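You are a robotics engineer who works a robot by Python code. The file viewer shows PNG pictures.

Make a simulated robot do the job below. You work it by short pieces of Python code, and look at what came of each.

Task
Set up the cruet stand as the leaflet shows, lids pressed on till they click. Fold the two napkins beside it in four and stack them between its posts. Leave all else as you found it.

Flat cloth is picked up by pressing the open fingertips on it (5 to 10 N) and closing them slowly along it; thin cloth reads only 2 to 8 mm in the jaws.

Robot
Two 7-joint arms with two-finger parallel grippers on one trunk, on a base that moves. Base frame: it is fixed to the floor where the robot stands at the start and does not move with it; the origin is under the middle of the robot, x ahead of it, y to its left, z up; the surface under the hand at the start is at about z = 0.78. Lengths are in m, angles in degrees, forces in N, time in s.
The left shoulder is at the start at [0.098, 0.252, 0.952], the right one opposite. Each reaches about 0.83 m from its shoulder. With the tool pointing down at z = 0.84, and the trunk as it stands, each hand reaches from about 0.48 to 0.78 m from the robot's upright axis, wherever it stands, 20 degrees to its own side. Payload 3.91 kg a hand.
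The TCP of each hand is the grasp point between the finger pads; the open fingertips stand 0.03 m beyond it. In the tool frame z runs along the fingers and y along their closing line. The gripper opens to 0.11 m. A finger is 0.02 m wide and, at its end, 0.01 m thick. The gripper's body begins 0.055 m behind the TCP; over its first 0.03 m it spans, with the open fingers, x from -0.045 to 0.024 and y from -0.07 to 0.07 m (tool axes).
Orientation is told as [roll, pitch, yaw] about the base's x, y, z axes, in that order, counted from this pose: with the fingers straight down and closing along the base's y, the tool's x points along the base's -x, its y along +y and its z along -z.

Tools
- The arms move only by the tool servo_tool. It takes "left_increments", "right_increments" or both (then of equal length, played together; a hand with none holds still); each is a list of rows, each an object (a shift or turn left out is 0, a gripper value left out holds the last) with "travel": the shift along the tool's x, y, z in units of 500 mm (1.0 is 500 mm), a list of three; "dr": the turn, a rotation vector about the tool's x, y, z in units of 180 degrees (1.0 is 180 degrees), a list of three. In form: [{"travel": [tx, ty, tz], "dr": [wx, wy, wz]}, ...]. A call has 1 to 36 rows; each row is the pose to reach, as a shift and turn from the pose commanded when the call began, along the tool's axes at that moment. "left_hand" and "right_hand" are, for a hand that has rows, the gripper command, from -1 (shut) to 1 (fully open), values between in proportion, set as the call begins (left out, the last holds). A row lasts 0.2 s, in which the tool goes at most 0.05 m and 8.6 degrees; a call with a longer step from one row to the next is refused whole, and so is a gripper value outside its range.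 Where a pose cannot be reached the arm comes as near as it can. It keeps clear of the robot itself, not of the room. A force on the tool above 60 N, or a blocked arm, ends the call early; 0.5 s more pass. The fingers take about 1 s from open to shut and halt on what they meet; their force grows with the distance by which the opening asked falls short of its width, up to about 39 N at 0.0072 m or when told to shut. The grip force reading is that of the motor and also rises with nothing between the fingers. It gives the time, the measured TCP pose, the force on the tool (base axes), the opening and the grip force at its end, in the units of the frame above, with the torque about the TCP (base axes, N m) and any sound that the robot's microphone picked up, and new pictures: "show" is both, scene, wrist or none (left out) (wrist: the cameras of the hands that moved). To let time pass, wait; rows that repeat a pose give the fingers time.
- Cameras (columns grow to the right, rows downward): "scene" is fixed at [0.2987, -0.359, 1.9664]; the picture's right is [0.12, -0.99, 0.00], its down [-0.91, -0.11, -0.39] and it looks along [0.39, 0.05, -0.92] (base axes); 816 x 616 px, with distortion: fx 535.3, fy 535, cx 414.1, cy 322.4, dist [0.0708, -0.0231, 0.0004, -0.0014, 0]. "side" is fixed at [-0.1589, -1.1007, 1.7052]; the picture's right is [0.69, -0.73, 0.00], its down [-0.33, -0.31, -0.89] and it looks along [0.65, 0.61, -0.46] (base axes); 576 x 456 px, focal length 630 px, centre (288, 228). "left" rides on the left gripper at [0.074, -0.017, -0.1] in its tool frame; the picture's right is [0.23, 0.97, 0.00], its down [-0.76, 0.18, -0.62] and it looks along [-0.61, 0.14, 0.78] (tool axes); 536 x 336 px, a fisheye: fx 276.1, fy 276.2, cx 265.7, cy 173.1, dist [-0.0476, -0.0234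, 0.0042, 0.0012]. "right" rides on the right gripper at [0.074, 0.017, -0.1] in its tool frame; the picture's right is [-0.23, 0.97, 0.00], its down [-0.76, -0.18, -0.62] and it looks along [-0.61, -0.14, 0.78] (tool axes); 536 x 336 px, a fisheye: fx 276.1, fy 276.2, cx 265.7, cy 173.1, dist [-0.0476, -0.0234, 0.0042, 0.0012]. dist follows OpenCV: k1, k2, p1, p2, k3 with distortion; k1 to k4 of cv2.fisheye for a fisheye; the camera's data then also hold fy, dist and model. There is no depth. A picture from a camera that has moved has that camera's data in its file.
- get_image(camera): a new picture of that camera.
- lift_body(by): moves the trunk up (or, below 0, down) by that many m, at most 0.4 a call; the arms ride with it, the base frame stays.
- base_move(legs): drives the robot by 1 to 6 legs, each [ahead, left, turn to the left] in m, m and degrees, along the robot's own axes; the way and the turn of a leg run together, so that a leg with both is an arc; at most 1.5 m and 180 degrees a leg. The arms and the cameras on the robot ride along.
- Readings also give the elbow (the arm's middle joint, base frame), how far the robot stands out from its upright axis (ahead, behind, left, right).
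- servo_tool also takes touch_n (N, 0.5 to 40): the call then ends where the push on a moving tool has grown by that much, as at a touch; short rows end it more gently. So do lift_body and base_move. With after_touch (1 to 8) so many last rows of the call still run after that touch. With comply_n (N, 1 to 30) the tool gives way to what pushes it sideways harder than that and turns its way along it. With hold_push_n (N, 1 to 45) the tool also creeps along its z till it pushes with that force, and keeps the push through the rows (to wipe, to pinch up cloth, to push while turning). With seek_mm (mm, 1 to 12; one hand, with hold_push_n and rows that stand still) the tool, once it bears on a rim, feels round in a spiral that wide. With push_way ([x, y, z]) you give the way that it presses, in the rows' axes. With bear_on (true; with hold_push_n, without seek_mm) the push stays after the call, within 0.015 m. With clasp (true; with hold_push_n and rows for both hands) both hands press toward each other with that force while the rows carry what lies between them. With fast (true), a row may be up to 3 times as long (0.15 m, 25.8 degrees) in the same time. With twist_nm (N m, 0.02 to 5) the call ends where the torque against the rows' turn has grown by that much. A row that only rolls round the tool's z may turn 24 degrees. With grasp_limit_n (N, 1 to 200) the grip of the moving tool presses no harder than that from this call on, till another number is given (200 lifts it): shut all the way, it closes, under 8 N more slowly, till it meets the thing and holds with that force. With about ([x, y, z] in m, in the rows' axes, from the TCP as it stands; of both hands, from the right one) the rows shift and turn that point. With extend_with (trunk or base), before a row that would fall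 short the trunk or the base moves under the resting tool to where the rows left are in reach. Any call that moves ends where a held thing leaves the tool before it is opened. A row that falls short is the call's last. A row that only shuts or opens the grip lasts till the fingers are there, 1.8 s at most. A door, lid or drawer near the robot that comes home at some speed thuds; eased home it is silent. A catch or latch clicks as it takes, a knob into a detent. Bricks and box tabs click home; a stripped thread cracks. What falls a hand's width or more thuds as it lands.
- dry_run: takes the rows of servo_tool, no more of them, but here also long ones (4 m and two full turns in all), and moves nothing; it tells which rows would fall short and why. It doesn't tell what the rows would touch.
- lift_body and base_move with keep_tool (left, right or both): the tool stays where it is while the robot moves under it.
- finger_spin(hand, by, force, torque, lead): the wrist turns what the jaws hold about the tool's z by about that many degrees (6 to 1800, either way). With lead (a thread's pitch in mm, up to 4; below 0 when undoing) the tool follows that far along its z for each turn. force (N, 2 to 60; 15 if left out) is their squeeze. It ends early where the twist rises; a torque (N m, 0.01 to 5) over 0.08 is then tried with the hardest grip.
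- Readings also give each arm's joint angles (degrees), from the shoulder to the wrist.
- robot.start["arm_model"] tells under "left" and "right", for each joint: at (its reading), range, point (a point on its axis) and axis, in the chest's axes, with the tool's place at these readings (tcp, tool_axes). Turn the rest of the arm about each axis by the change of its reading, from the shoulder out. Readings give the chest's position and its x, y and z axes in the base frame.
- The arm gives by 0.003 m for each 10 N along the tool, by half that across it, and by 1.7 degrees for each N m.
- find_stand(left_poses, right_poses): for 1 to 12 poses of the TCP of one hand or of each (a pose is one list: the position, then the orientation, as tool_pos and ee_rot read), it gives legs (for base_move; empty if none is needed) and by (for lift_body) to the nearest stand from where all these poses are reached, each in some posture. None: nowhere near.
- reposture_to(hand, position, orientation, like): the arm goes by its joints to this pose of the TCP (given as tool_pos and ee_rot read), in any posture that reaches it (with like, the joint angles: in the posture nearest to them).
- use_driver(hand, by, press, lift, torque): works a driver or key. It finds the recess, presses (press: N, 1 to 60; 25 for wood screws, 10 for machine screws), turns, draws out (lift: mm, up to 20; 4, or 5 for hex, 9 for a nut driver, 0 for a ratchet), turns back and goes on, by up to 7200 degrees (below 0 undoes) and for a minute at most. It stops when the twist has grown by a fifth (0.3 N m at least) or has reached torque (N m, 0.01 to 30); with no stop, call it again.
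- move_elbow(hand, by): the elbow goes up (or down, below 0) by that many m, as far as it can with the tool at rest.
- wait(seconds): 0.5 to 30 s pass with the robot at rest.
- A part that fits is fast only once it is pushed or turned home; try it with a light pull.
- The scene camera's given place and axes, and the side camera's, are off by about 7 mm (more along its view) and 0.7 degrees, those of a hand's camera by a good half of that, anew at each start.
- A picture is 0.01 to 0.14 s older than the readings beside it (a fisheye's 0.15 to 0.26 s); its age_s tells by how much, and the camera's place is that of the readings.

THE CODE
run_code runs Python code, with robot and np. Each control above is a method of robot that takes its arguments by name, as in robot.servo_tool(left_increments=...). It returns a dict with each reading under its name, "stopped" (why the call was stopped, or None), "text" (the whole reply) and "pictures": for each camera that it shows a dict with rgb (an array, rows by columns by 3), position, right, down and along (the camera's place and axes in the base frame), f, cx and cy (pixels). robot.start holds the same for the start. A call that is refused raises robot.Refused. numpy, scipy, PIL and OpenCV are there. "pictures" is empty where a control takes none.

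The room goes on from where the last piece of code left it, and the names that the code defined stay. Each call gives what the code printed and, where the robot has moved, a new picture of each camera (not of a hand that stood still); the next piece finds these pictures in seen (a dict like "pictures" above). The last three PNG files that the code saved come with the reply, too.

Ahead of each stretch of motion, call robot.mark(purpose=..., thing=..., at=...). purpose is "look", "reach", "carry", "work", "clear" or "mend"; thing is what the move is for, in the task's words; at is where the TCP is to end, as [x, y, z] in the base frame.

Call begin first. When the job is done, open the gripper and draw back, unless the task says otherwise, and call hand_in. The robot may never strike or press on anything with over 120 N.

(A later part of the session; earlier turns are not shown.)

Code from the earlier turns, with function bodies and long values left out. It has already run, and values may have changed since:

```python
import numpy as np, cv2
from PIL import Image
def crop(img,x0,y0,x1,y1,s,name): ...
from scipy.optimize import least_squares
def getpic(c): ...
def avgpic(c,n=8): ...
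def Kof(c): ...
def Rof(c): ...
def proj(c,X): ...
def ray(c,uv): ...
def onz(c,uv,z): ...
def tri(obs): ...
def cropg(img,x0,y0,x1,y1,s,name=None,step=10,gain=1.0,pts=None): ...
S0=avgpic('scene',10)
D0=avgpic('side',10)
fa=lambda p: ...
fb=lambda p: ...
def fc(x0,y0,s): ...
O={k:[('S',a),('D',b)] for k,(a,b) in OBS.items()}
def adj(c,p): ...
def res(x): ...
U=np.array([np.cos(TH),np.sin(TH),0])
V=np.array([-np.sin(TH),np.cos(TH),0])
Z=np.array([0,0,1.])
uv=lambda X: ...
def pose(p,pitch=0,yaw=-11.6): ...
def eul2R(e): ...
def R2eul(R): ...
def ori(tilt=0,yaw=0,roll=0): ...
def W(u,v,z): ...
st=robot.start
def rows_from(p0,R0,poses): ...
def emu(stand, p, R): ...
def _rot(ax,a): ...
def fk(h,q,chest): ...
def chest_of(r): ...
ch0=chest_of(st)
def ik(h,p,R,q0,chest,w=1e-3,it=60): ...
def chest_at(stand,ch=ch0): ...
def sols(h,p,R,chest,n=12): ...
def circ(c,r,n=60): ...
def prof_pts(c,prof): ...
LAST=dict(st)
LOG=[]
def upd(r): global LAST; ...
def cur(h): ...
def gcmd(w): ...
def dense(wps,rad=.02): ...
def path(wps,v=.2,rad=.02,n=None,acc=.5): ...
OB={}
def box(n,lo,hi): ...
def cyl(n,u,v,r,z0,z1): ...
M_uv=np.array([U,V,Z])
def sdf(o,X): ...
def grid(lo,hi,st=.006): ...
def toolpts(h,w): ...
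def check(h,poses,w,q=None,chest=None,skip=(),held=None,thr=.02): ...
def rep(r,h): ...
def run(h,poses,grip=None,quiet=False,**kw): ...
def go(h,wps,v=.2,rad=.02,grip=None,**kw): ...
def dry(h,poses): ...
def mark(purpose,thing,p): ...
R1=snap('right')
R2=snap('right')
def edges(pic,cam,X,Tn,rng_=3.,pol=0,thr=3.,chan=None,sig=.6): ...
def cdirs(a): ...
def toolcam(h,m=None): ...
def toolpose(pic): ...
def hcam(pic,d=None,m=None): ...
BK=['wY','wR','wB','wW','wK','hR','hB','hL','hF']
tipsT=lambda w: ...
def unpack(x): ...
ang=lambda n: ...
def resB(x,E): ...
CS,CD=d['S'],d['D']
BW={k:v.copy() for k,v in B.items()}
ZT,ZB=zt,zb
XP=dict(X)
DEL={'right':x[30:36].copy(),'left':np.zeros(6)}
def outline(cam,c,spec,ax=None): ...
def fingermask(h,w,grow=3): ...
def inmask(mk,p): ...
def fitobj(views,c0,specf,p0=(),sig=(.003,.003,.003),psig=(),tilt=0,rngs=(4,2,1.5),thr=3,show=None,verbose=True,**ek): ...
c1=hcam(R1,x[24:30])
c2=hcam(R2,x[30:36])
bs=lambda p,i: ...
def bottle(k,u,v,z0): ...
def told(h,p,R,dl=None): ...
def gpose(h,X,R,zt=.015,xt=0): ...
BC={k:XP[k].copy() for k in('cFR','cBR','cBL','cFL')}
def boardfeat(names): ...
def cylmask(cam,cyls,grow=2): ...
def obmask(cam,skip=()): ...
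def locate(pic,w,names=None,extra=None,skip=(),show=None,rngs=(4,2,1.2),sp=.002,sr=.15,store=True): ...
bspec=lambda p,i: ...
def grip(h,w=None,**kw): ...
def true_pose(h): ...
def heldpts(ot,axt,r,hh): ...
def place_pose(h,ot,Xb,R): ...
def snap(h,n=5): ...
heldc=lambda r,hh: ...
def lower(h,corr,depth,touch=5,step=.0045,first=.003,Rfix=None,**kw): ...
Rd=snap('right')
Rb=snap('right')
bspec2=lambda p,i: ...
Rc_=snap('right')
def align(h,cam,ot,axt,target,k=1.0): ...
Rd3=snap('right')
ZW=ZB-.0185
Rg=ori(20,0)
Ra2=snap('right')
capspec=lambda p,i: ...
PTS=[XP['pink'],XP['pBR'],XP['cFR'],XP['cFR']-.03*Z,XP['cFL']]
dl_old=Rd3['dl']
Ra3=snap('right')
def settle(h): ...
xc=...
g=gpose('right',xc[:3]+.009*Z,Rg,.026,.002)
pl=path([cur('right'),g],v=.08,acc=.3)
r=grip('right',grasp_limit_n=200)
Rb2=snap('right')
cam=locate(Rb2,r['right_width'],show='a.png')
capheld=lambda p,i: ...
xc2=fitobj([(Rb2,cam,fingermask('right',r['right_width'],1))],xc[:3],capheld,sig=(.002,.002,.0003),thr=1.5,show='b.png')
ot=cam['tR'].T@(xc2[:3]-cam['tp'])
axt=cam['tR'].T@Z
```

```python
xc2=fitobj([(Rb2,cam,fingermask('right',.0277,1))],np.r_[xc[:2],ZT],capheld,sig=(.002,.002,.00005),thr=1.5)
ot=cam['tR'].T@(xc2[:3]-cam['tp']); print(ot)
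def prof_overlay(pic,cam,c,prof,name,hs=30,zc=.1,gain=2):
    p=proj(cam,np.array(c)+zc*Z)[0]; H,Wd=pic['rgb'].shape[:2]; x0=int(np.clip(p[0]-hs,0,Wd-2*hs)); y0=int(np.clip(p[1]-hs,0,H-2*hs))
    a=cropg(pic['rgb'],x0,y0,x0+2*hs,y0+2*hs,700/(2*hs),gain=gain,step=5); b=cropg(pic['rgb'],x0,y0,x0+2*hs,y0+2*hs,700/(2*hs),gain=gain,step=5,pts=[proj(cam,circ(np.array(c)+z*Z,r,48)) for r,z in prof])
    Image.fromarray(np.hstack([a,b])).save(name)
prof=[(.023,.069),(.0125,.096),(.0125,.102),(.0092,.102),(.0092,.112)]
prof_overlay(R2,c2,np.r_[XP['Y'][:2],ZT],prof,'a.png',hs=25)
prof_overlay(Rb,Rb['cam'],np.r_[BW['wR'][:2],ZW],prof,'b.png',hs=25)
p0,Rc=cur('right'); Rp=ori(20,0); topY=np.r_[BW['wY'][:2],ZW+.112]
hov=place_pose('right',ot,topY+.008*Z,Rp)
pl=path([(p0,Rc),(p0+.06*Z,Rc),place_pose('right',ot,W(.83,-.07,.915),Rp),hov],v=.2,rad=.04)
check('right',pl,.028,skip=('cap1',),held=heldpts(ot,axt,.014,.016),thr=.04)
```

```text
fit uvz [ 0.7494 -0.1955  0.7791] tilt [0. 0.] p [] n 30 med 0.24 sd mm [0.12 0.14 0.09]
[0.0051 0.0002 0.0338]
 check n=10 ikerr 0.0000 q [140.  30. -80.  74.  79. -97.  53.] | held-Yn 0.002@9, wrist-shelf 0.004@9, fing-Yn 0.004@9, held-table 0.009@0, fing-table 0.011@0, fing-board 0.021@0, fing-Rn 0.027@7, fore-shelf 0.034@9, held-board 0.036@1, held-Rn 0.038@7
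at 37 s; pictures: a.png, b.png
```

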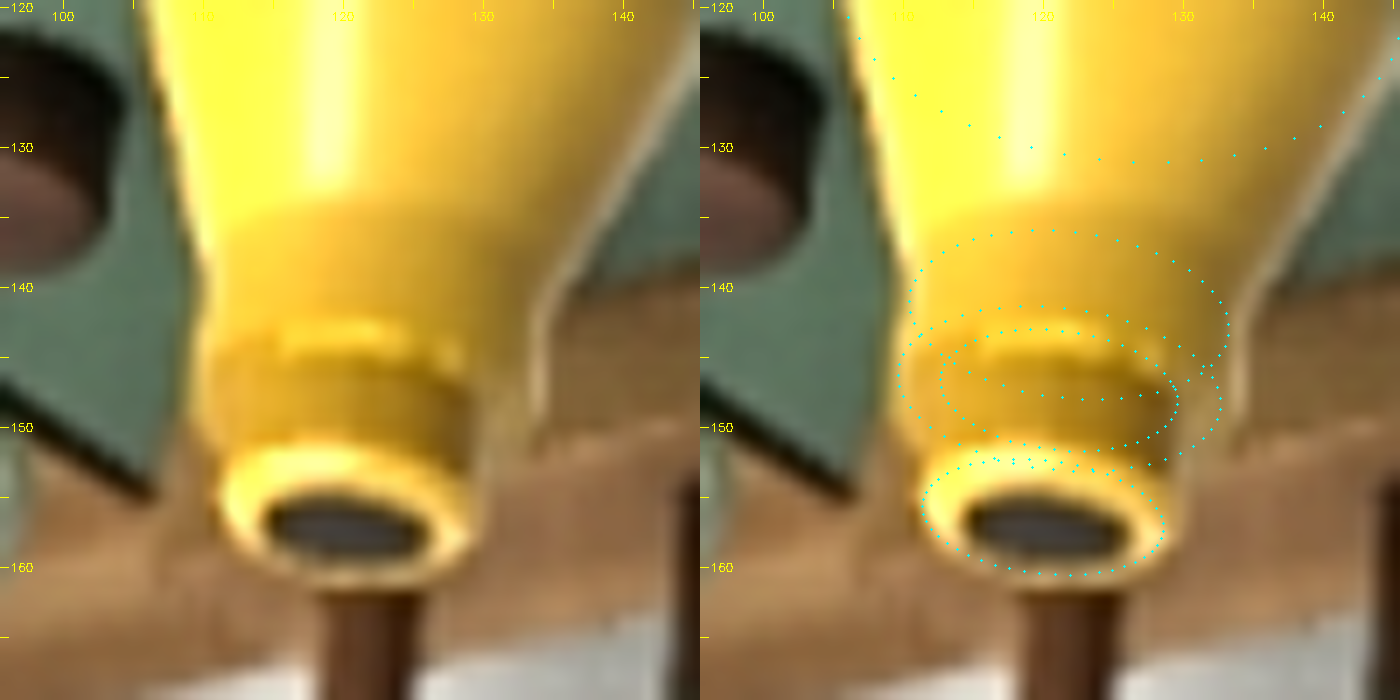

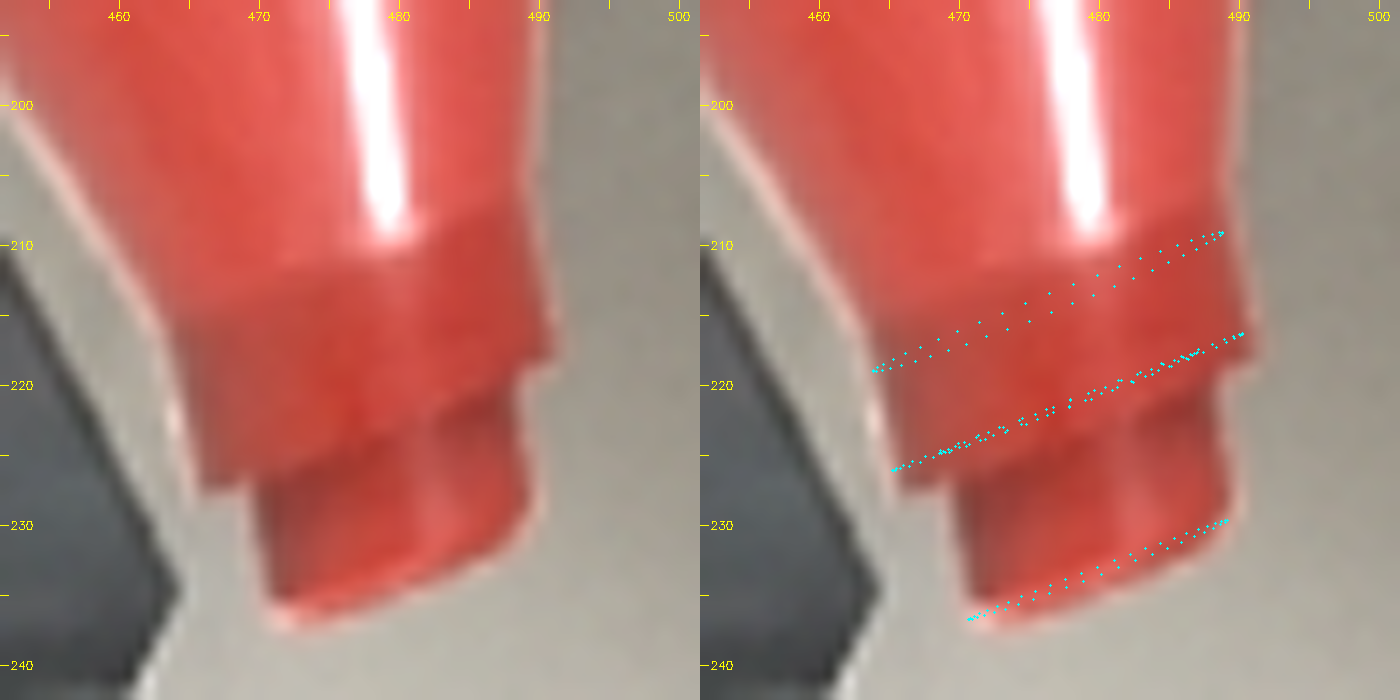

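```python
print(uv(tri([(CS,O['shFRb'][0][1]),(CD,O['shFRb'][1][1])])[0]))
def wristpts(h,q,chest,r=.038,hl=.035):
    p,R,pts,axs=fk(h,q,chest); a=axs[5]; b=np.cross(a,R[:,2]); b/=np.linalg.norm(b); c=np.cross(a,b)
    return np.array([pts[5]+s*hl*a+r*(np.cos(t)*b+np.sin(t)*c) for s in(-1,1) for t in ang(40)])
wp=wristpts('right',st['right_joint angles'],ch0); wl=wristpts('left',st['left_joint angles'],ch0)
sh=np.array([W(.836,v,z) for v in np.linspace(-.397,.166,40) for z in(1.18,1.2)])
a=cropg(D0['rgb'],60,130,260,330,4,gain=1.7,pts=[proj(CD,wp),proj(CD,wl)]); b=cropg(S0['rgb'],430,470,550,590,800/120,gain=1.7,pts=[proj(CS,wp)])
Image.fromarray(np.hstack([a,b[:800]])).save('a.png')
a=cropg(D0['rgb'],235,110,495,250,5,'b.png',gain=1.4,pts=[proj(CD,sh)]); b=cropg(S0['rgb'],235,160,595,300,4,'c.png',gain=1.4,pts=[proj(CS,sh)])
q,e=ik('right',*hov,[140,30,-80,74,79,-97,53],chest_of(LAST)); w_=wristpts('right',q,chest_of(LAST))@M_uv.T; print(w_[w_[:,2].argsort()[-5:]], sdf(OB['shelf'],w_).min())
```

```text
[ 0.836  -0.3966  1.1796]
[[ 0.8407 -0.0675  1.1669]
 [ 0.8549 -0.0489  1.1682]
 [ 0.8438 -0.0627  1.1686]
 [ 0.8511 -0.0533  1.1692]
 [ 0.8473 -0.058   1.1693]] 0.00965816019534027
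at 37 s; pictures: a.png, b.png, c.png
```

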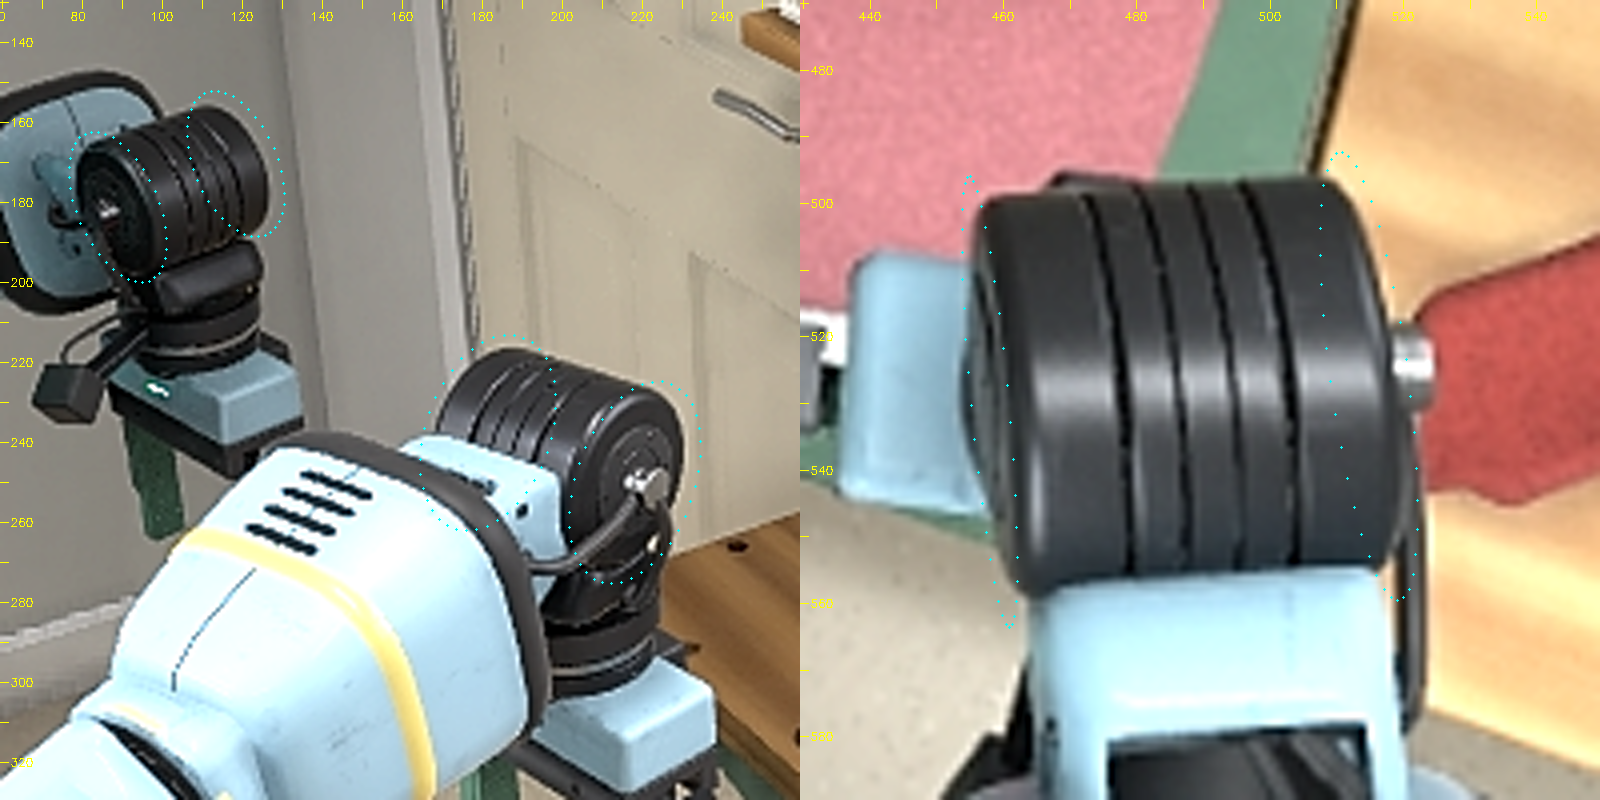

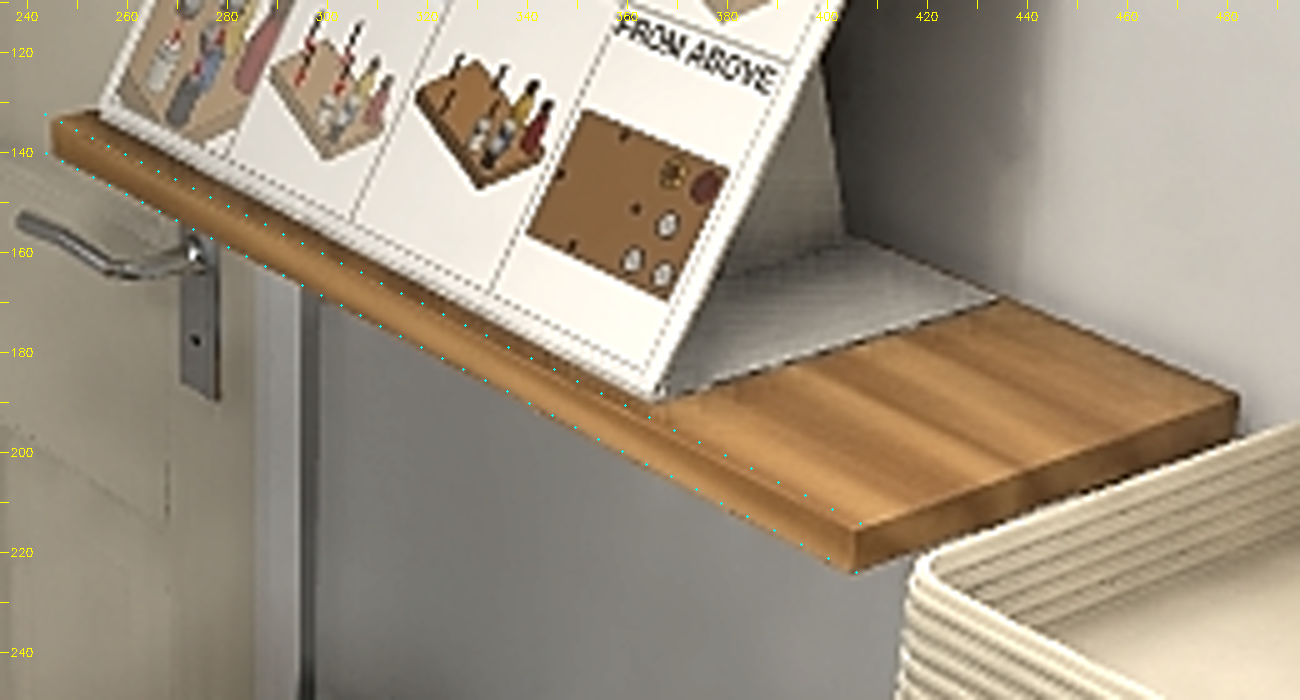

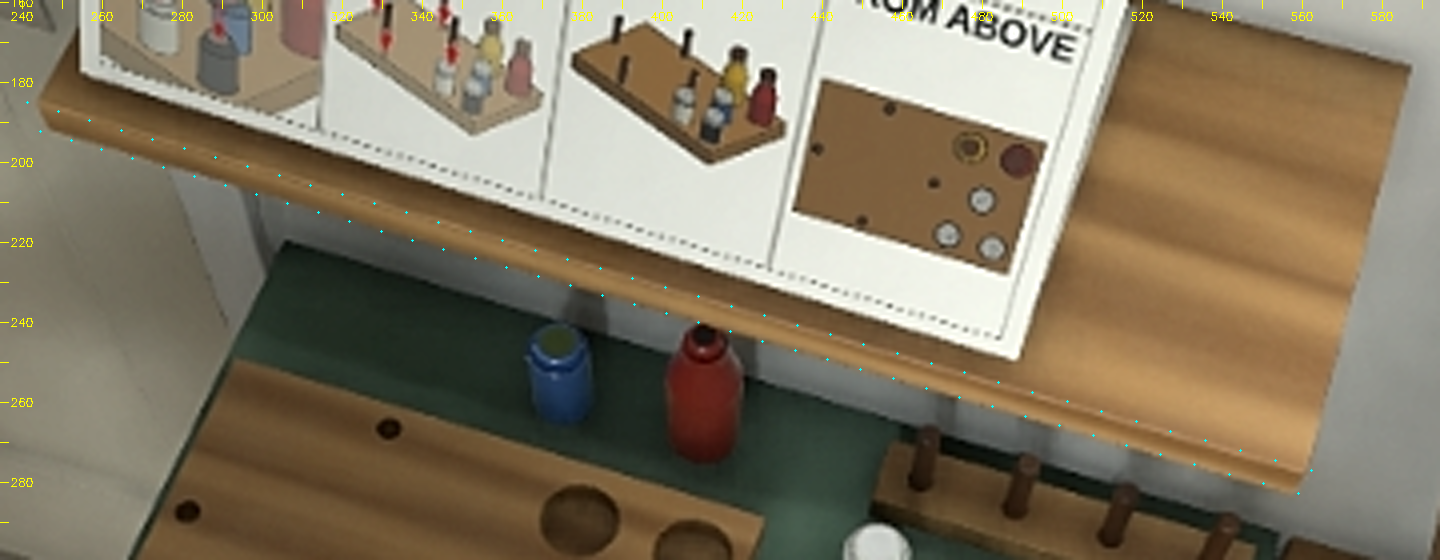

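```python
HB=.1132
topY=np.r_[BW['wY'][:2],ZW+HB]
hov=place_pose('right',ot,topY+.007*Z,Rp)
pl=path([(p0,Rc),(p0+.06*Z,Rc),place_pose('right',ot,W(.83,-.06,topY[2]+.011),Rp),hov],v=.18,rad=.035,acc=.35)
mark('carry','brown cap for the yellow bottle',hov[0]-.017*Z); r=run('right',pl); del OB['cap1']
Rh=settle('right'); cam=locate(Rh,.028,extra=heldc(.014,.016),show='a.png')
Xb=cam['tp']+cam['tR']@ot; print('cap off',(uv(Xb)-uv(topY))*1e3,M_uv@cam['tR']@axt)
neck=[(.013,.094-HB),(.013,.1035-HB),(.0097,.1035-HB),(.0097,-.001),(.006,0)]
prof_overlay(Rh,cam,topY,neck,'b.png',hs=45,zc=0,gain=2.2)
```

```text
right t 40.1 stop None uvz [ 0.8958 -0.0407  0.944 ] rpy [  0.1 -19.5   0.3] F [-0.3  0.1 -0.2] Tq [-0.02 -0.05 -0.01] w 0.0277 g 39.0 q [140.5, 29.5, -80.0, 72.9, 79.6, -96.9, 52.7] el [ 0.647 -0.267  1.023]
    {"right joints allow a turn about the tool's z of": [120.0, -220.0], 'stops so far': 1}
 locate d mm [ 1.97  2.47 -0.7 ] deg [-0.3   1.19 -0.42] sd [2.21 0.58 0.31] {'hB': (14, 0.19), 'back': (18, 0.3), 'right': (11, 0.15)}
cap off [1.3909 2.1585 5.9272] [0.0319 0.0021 0.9995]
at 41 s; pictures: scene, right, side, a.png, b.png
```

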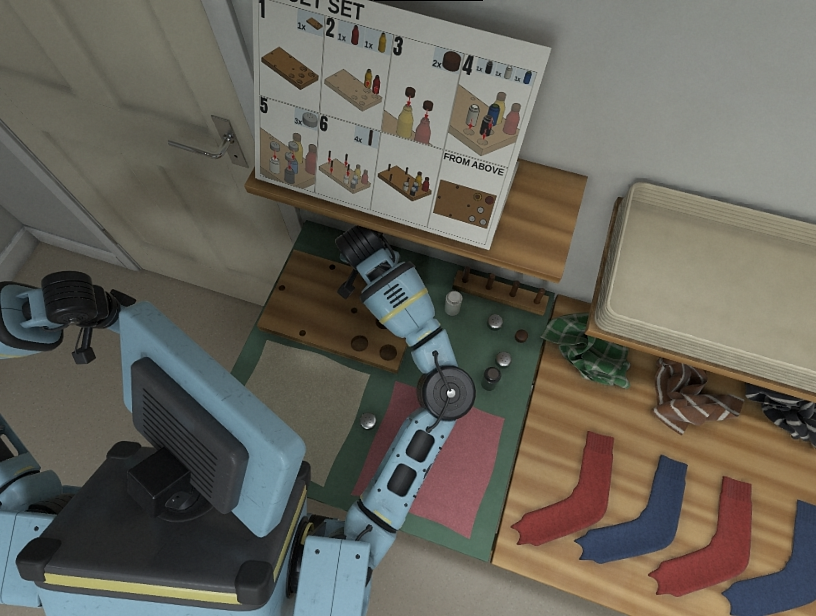

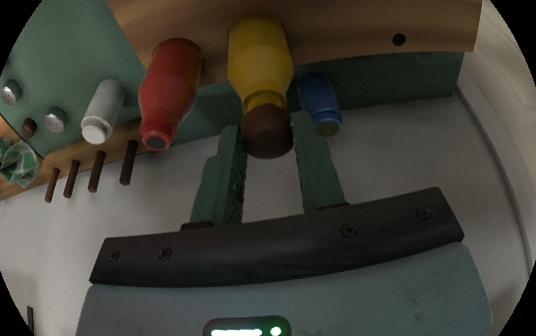

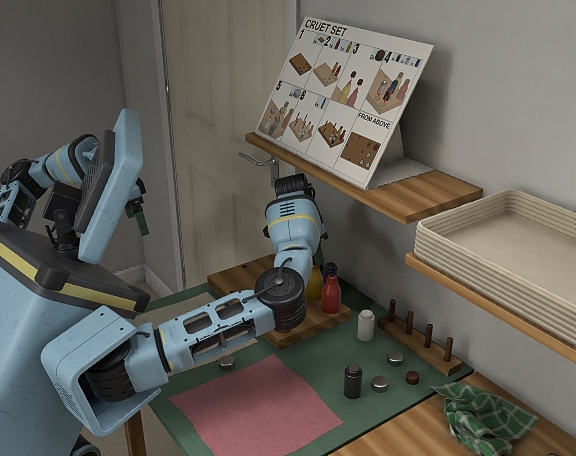

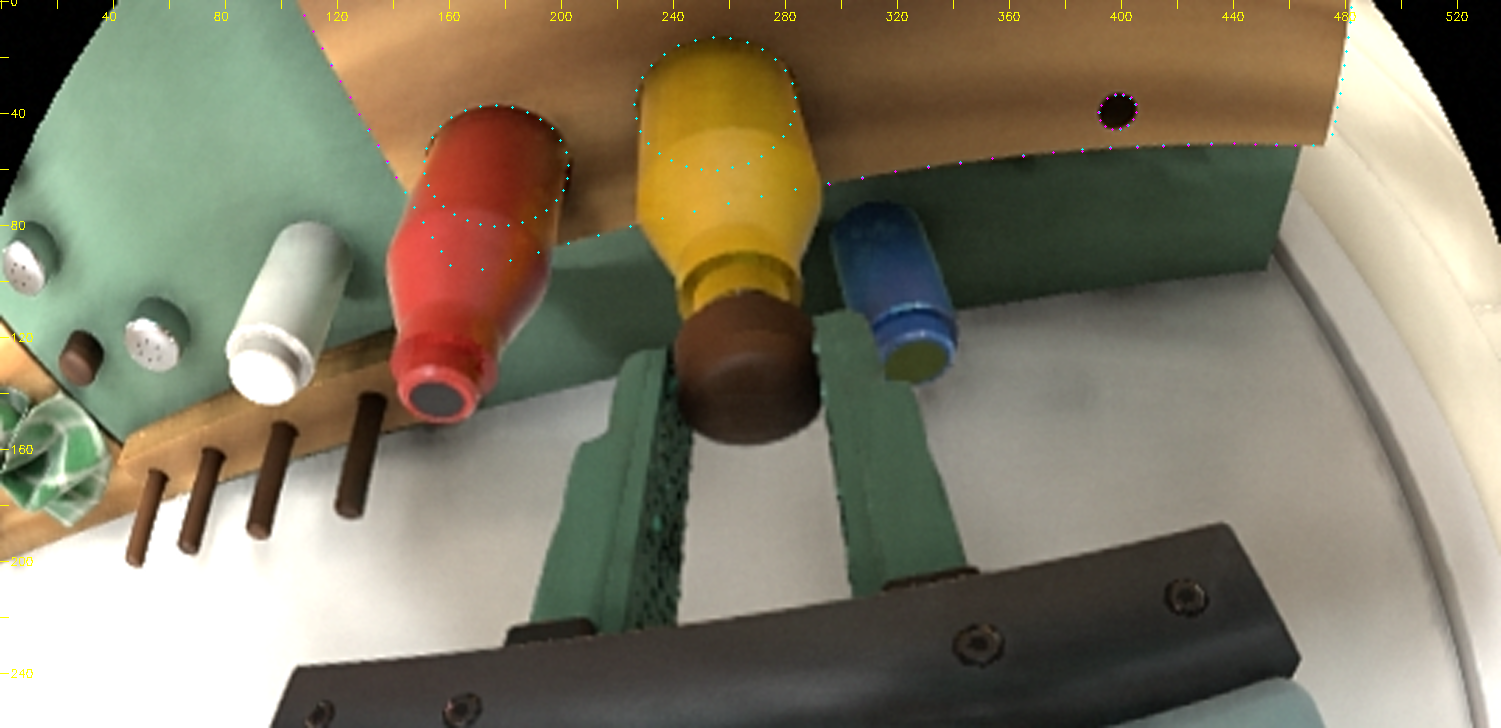

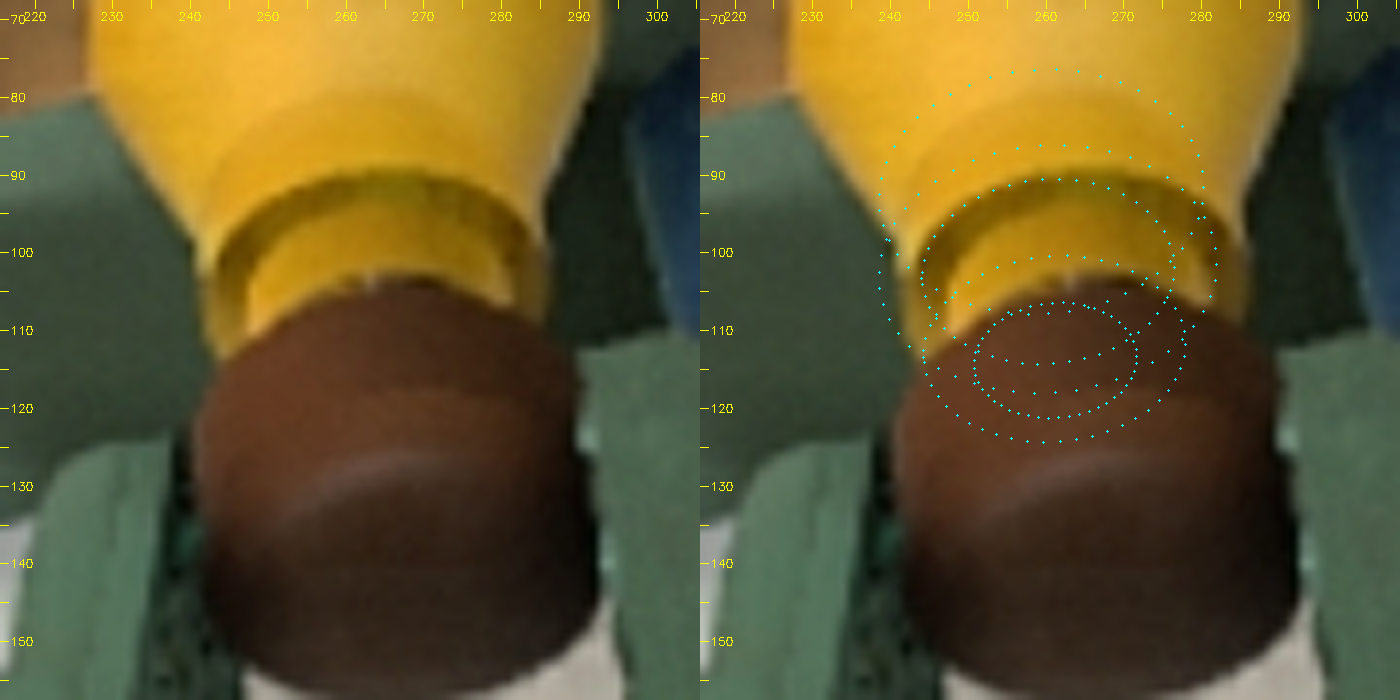

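```python
def rob(r,c=1.0): return np.sign(r)*c*np.sqrt(np.log1p((r/c)**2))
def fitobj(views,c0,specf,p0=(),sig=(.003,.003,.003),psig=(),tilt=0,rngs=(4,2,1.5),thr=3,show=None,verbose=True,**ek):
    xx=np.r_[c0,0,0,p0]; xi=xx.copy(); sg=np.r_[sig,[max(tilt,1e-5)]*2,psig]
    for rg in rngs:
        EE=[]
        for i,(pic,cam,mk) in enumerate(views):
            X,o,t=outline(cam,xx[:3],specf(xx[5:],i),xx[3:5]); ok,e,n,b=edges(pic,cam,X,(o,t),rng_=rg,thr=thr,**ek)
            if mk is not None: ok&=~inmask(mk,e)
            EE.append((ok,e,n))
        def f(y,raw=False):
            r=[(y-xi)/sg]
            for i,((pic,cam,mk),(ok,e,n)) in enumerate(zip(views,EE)):
                z=(((proj(cam,outline(cam,y[:3],specf(y[5:],i),y[3:5])[0])-e)*n).sum(1))[ok]/.35; r.append(z if raw else rob(z,max(1,rg/1.5)))
            return np.concatenate(r)
        s=least_squares(f,xx,x_scale=1e-3); xx=s.x
    rr=f(xx,True)[len(xx):]*.35; sd=np.sqrt(np.diag(np.linalg.pinv(s.jac.T@s.jac)))
    if verbose: print('  fit uvz',uv(xx[:3]),'tilt',np.degrees(M_uv[:2,:2]@xx[3:5]).round(1),'p',xx[5:],'n',len(rr),'med',np.median(np.abs(rr)).round(2),'sd mm',(sd[:3]*1e3).round(2))
    if show:
        ims=[]
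        for i,((pic,cam,mk),(ok,e,n)) in enumerate(zip(views,EE)):
            p=proj(cam,outline(cam,xx[:3],specf(xx[5:],i),xx[3:5])[0]); cen=(p.max(0)+p.min(0))/2; hs=int(max(p.max(0)-p.min(0))/2+14); H,Wd=pic['rgb'].shape[:2]
            x0=int(np.clip(cen[0]-hs,0,Wd-2*hs)); y0=int(np.clip(cen[1]-hs,0,H-2*hs)); sc_=700/(2*hs)
            im=cropg(pic['rgb'],x0,y0,x0+2*hs,y0+2*hs,sc_,gain=1.8,pts=[p])
            for u_,v_ in e[ok]: cv2.circle(im,(int(round((u_-x0+.5)*sc_)),int(round((v_-y0+.5)*sc_))),1,(255,0,255),-1)
            ims.append(cv2.resize(im,(700,700)))
        Image.fromarray(np.hstack(ims)).save(show)
    return xx
# refine the board's outer edges from the well-conditioned pictures
def board_edge_resid(pic,names):
    cam=pic['cam']; X,o,t,ID=boardfeat(names); ok,e,n,b=edges(pic,cam,X,(o,t),rng_=2,thr=3); ok&=~inmask(fingermask('right',pic['w'])|obmask(cam),e)&(np.hypot(e[:,0]-265.7,e[:,1]-173.1)<255)&((X-cam['position'])@cam['along']>0)
    Xe=onz(cam,e,ZB); return {k:uv_ for k in names for uv_ in [Xe[ok&(ID==k)]@M_uv.T] if len(uv_)>2}
R2['cam']=c2;R2['w']=.11;R1['cam']=c1;R1['w']=.11
for nm,p_ in(('R1',R1),('R2',R2),('Rc',Rc_),('Rd',Rd),('Ra3',Ra3),('Rb2',Rb2),('Rd3',Rd3)):
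    for k,a in board_edge_resid(p_,['back','right','left','front']).items():
        i,j=(0,1) if k in('back','front') else (1,0); c_=np.polyfit(a[:,j],a[:,i],1); print(nm,k,len(a),'range',a[:,j].min().round(3),a[:,j].max().round(3),'ends',np.polyval(c_,[a[:,j].min(),a[:,j].max()]))
print({k:uv(v) for k,v in BC.items()})
```

```text
R1 back 7 range -0.079 0.19 ends [0.9406 0.9414]
R1 right 30 range 0.73 0.933 ends [-0.1453 -0.1458]
R1 left 30 range 0.731 0.932 ends [0.1994 0.1994]
R1 front 30 range -0.134 0.187 ends [0.7232 0.7242]
R2 back 19 range -0.079 0.19 ends [0.9401 0.9411]
R2 right 25 range 0.765 0.933 ends [-0.1453 -0.1458]
R2 left 10 range 0.87 0.933 ends [0.1991 0.1988]
Rc back 13 range -0.023 0.122 ends [0.9395 0.9403]
Rc right 16 range 0.786 0.891 ends [-0.1448 -0.1452]
Rd back 10 range -0.068 0.111 ends [0.9394 0.9404]
Rd right 15 range 0.821 0.919 ends [-0.1449 -0.145 ]
Ra3 back 5 range 0.113 0.157 ends [0.9401 0.9388]
Ra3 right 6 range 0.73 0.765 ends [-0.1447 -0.1448]
Ra3 front 9 range -0.134 -0.046 ends [0.7235 0.7237]
Rb2 back 3 range 0.125 0.14 ends [0.9367 0.9353]
Rb2 right 10 range 0.73 0.793 ends [-0.1446 -0.1451]
Rb2 front 7 range -0.123 -0.057 ends [0.723  0.7238]
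Rd3 back 8 range 0.033 0.111 ends [0.9398 0.9403]
Rd3 right 16 range 0.786 0.891 ends [-0.1444 -0.1449]
{'cFR': array([ 0.7237, -0.1444,  0.8091]), 'cBR': array([ 0.9394, -0.1455,  0.8091]), 'cBL': array([0.9393, 0.1994, 0.8091]), 'cFL': array([0.724 , 0.1974, 0.8091])}
at 41 s; pictures: none, as the robot has not moved
```

```python
BC={'cFR':W(.7232,-.1447,ZB),'cBR':W(.9394,-.1455,ZB),'cBL':W(.9406,.1988,ZB),'cFL':W(.7244,.1996,ZB)}
DNOM={'right':np.r_[M_uv.T@np.array([-.0003,.0003,-.0008]),M_uv.T@np.radians([.1,0,-.2])],'left':np.zeros(6)}
def locate(pic,w,names=None,extra=None,skip=(),show=None,rngs=(4,2,1.2),sp=.0012,sr=.12,store=True,start=None):
    h=pic['hand']; d0=DNOM[h].copy(); dl=d0.copy() if start is None else start; X,o,t,ID=boardfeat(names or BK+['back','right','left']); isc=np.isin(ID,BK)
    for rg in rngs:
        cam=hcam(pic,dl); mk=fingermask(h,w)|obmask(cam,skip)
        if extra is not None: mk|=cylmask(cam,extra(cam),3)
        ok,e,n,b=edges(pic,cam,X,(o,t),rng_=rg,thr=2.5,chan=[.7,.3,0]); ok2,e2,n2,b2=edges(pic,cam,X,(o,t),rng_=rg,thr=3)
        ok=np.where(isc,ok,ok2); e=np.where(isc[:,None],e,e2)
        ok&=~inmask(mk,e)&(np.hypot(e[:,0]-265.7,e[:,1]-173.1)<262)&((X-cam['position'])@cam['along']>0)
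        wt=np.where(isc,.45,.8)
        f=lambda y:np.r_[(y[:3]-d0[:3])/sp,(y[3:]-d0[3:])/np.radians(sr),rob(((((proj(hcam(pic,y),X)-e)*n).sum(1))/wt)[ok],max(1,rg/1.2))]
        s=least_squares(f,dl,x_scale=1e-3); dl=s.x
    cam=hcam(pic,dl); rr=((proj(cam,X)-e)*n).sum(1); sd=np.sqrt(np.diag(np.linalg.pinv(s.jac.T@s.jac)))
    print(' locate d mm',(M_uv@dl[:3]*1e3).round(2),'deg',np.degrees(M_uv@dl[3:]).round(2),'sd',(sd[:3]*1e3).round(2),{k:(int((ok&(ID==k)).sum()),round(float(np.median(np.abs(rr[ok&(ID==k)]))),2)) for k in dict.fromkeys(ID.tolist()) if (ok&(ID==k)).any()})
    if store: DEL[h]=dl
    pic['dl']=dl; pic['cam']=cam; pic['w']=w
    if show:
        im=cropg(pic['rgb'],0,0,536,260,2.8,gain=2,step=20,pts=[proj(cam,X[(X-cam['position'])@cam['along']>0])])
        for u_,v_ in e[ok]: cv2.circle(im,(int(round((u_+.5)*2.8)),int(round((v_+.5)*2.8))),1,(255,0,255),-1)
        Image.fromarray(im).save(show)
    return cam
for p_ in(Rb,Rd3,Ra3,Rb2): locate(p_,p_['w'],store=False,skip=('Y','Yn') if p_ is not Rd3 else ())
xc2=fitobj([(Rb2,Rb2['cam'],fingermask('right',.0277,1))],np.r_[xc[:2],ZT],capheld,sig=(.002,.002,.00005),thr=1.5); ot=Rb2['cam']['tR'].T@(xc2[:3]-Rb2['cam']['tp']); axt=Rb2['cam']['tR'].T@Z
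cam=locate(Rh,.028,extra=heldc(.014,.016),show='a.png')
Xb=cam['tp']+cam['tR']@ot; print('cap off',(uv(Xb)-uv(topY))*1e3,M_uv@cam['tR']@axt)
mk=fingermask('right',.0277,1)
xcap=fitobj([(Rh,cam,mk)],Xb,capheld,sig=(.002,.002,.0001),thr=1.5,rngs=(2.5,1.5,1),show='b.png'); print('cap',(uv(xcap[:3])-uv(topY))*1e3)
mk2=mk|cylmask(cam,[(xcap[:3],.014,.016)],1)
nspec=lambda p,i:[('arc',p[0],.1035-HB,-70,70,24)]
xn=fitobj([(Rh,cam,mk2)],topY+.001*U,nspec,p0=[.013],psig=[.0003],sig=(.003,.003,.0001),chan=[.5,.5,0],rngs=(3,1.5,1),show='c.png'); print('neck',(uv(xn[:3])-uv(topY))*1e3)
xR_=fitobj([(Rh,cam,mk2)],np.r_[BW['wR'][:2],topY[2]],lambda p,i:[('arc',p[0],0,0,345,24)],p0=[.006],psig=[.0003],sig=(.003,.003,.0001),chan=[1,0,0],rngs=(3,1.5,1)); print('red mouth',(uv(xR_[:3])-uv(BW['wR']))*1e3)
```

```text
locate d mm [ 0.3   0.1  -1.33] deg [ 0.05 -0.05 -0.26] sd [0.66 0.41 0.52] {'wY': (21, 0.12), 'wR': (2, 0.62), 'wB': (14, 0.13), 'back': (8, 0.09), 'right': (16, 0.12)}
 locate d mm [-0.91  0.53 -1.19] deg [ 0.2   0.03 -0.15] sd [0.12 0.16 0.11] {'wR': (1, 0.82), 'wB': (30, 0.14), 'hB': (14, 0.32), 'back': (9, 0.11), 'right': (16, 0.14)}
 locate d mm [-0.12  0.23 -0.53] deg [ 0.07 -0.09 -0.27] sd [0.28 0.13 0.26] {'wB': (30, 0.11), 'wW': (30, 0.12), 'wK': (30, 0.16), 'hR': (14, 0.05), 'hB': (9, 0.08), 'back': (7, 0.24), 'right': (6, 0.06)}
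 locate d mm [ 0.52  0.22 -0.65] deg [ 0.05 -0.07 -0.25] sd [0.34 0.12 0.24] {'wW': (30, 0.08), 'wK': (30, 0.11), 'hR': (4, 0.22), 'hB': (4, 0.34), 'back': (4, 0.37), 'right': (10, 0.17)}
  fit uvz [ 0.7494 -0.1955  0.7791] tilt [0. 0.] p [] n 30 med 0.25 sd mm [0.09 0.11 0.05]
 locate d mm [-1.03  0.5  -0.69] deg [ 0.15  0.03 -0.19] sd [0.46 0.37 0.29] {'hB': (14, 0.19), 'back': (21, 0.12), 'right': (11, 0.1), 'left': (6, 0.31)}
cap off [-1.0621  0.4893  6.236 ] [ 0.01   -0.0042  0.9999]
  fit uvz [ 0.9004 -0.0403  0.91  ] tilt [0. 0.] p [] n 25 med 0.27 sd mm [0.16 0.13 0.1 ]
cap [-1.5111  0.4041  6.1949]
  fit uvz [ 0.9028 -0.0407  0.9038] tilt [0. 0.] p [0.0131] n 24 med 0.16 sd mm [0.24 0.12 0.1 ]
neck [0.8688 0.0759 0.0011]
  fit uvz [ 0.902  -0.1136  0.9038] tilt [0. 0.] p [0.0066] n 24 med 0.09 sd mm [0.13 0.14 0.1 ]
red mouth [ 0.5808 -0.8761 94.7056]
at 41 s; pictures: a.png, b.png, c.png
```

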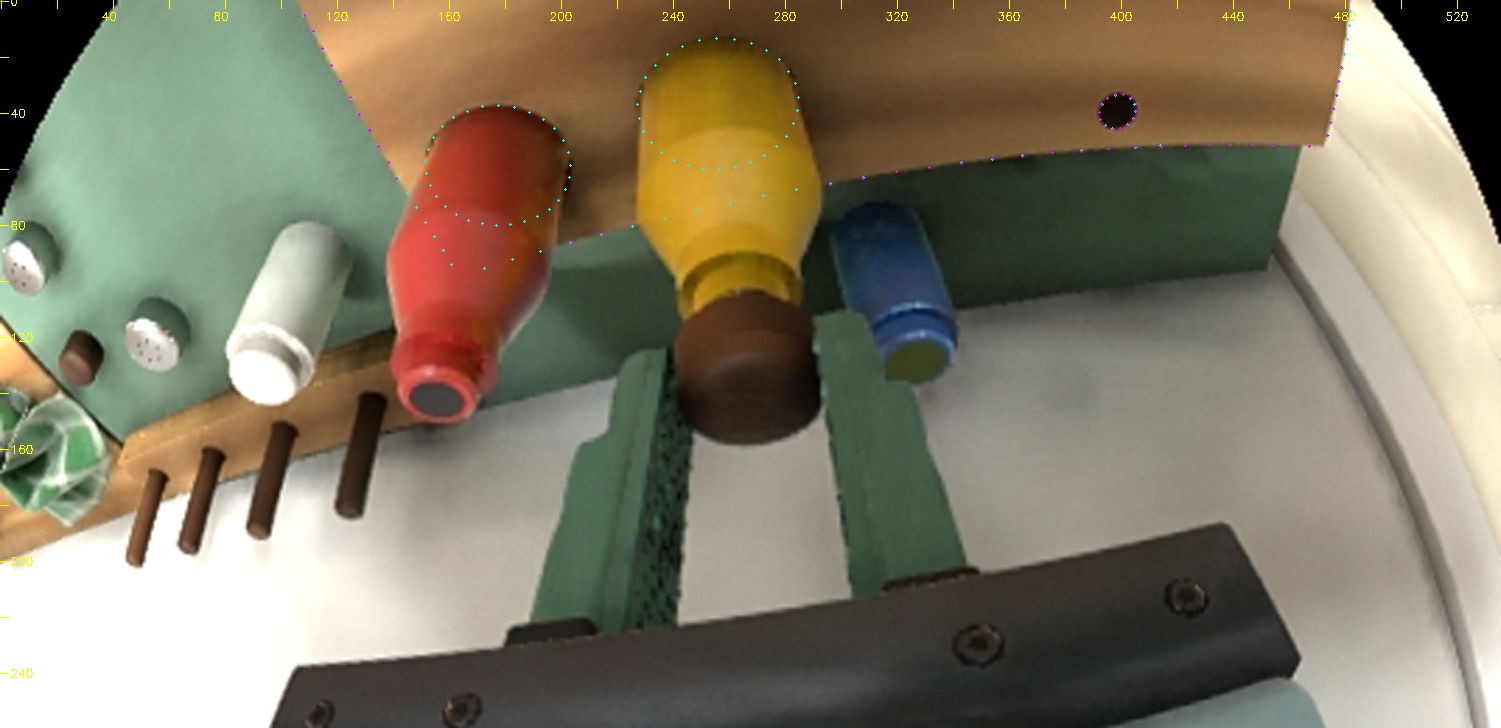

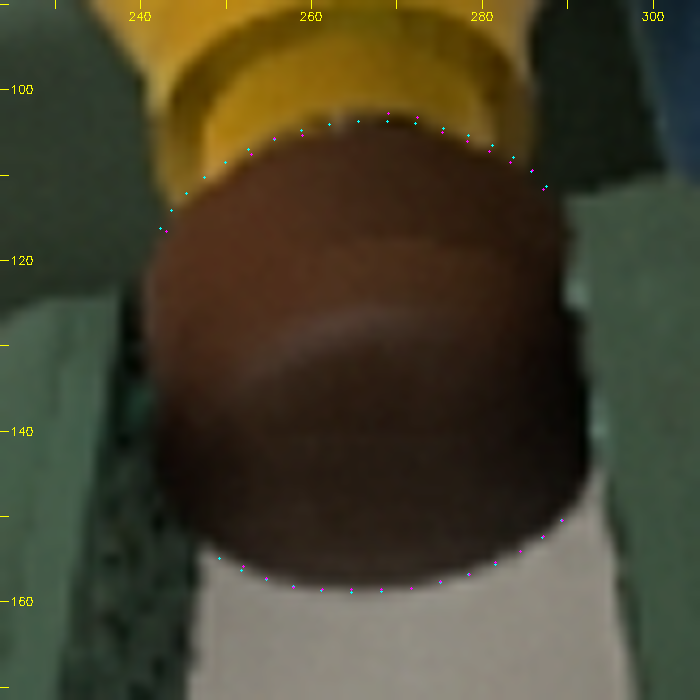

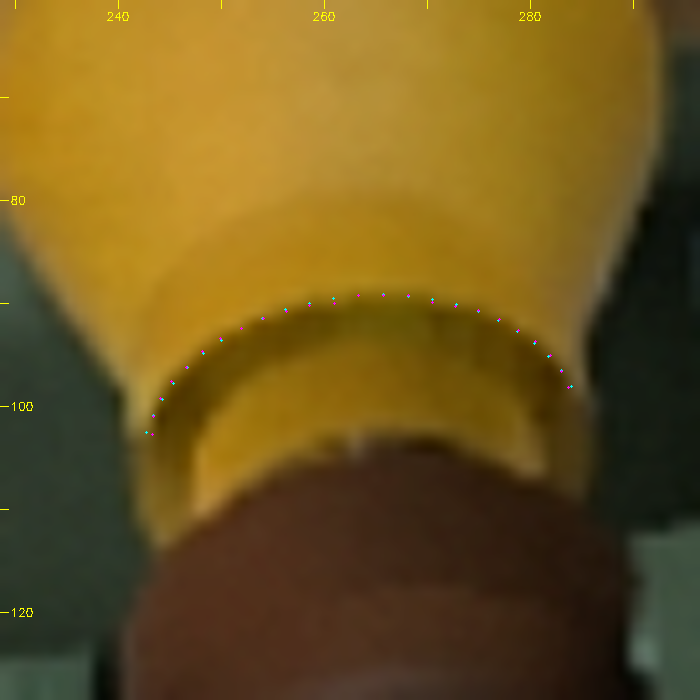

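```python
tgt=topY+.0002*U+.0001*V
corr,hz,Rf=align('right',cam,ot,axt,tgt,.6); print(M_uv@corr,hz)
mark('work','press the brown cap onto the yellow bottle',cur('right')[0]-(hz+.0097)*Z)
r=lower('right',corr,hz+.011,Rfix=Rf,first=.001,step=.003,touch=4)
Ri=settle('right'); cam=locate(Ri,.028,extra=heldc(.014,.016)); Xb=cam['tp']+cam['tR']@ot; print('cap off',(uv(Xb)-uv(topY))*1e3,M_uv@cam['tR']@axt)
prof_overlay(Ri,cam,topY,neck[:2],'b.png',hs=45,zc=0,gain=2.2); print(LAST['right_contact_force'])
```

```text
[ 0.0011 -0.0003  0.    ] 0.006274083098748884
right t 42.1 stop stopped in row 5 (right hand): the force on the tool changed by as much as was asked; the commanded pose now lies on the row's line, as far along as the tool got uvz [ 0.8958 -0.0417  0.9408] rpy [ -0.2 -20.1   0.4] F [-0.6 -0.6 -0.1] Tq [ 0.06 -0.07  0.02] w 0.0277 g 38.8 q [140.4, 30.0, -81.1, 73.9, 79.4, -95.9, 53.3] el [ 0.646 -0.271  1.024]
    {"right joints allow a turn about the tool's z of": [120.0, -220.0], 'stops so far': 1, 'stopped in row 5 (right hand)': "the force on the tool changed by as much as was asked; the commanded pose now lies on the row's line, as far along as the tool got"}
   sank mm 3.3
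 locate d mm [-1.11  0.23 -0.79] deg [ 0.12  0.03 -0.17] sd [0.46 0.36 0.27] {'hB': (14, 0.17), 'back': (21, 0.09), 'right': (11, 0.07), 'left': (5, 0.33)}
cap off [-0.2595 -0.2631  2.8014] [-0.0007  0.0016  1.    ]
[-0.4, 0.0, -0.7]
at 43 s; pictures: scene, right, side, b.png
```

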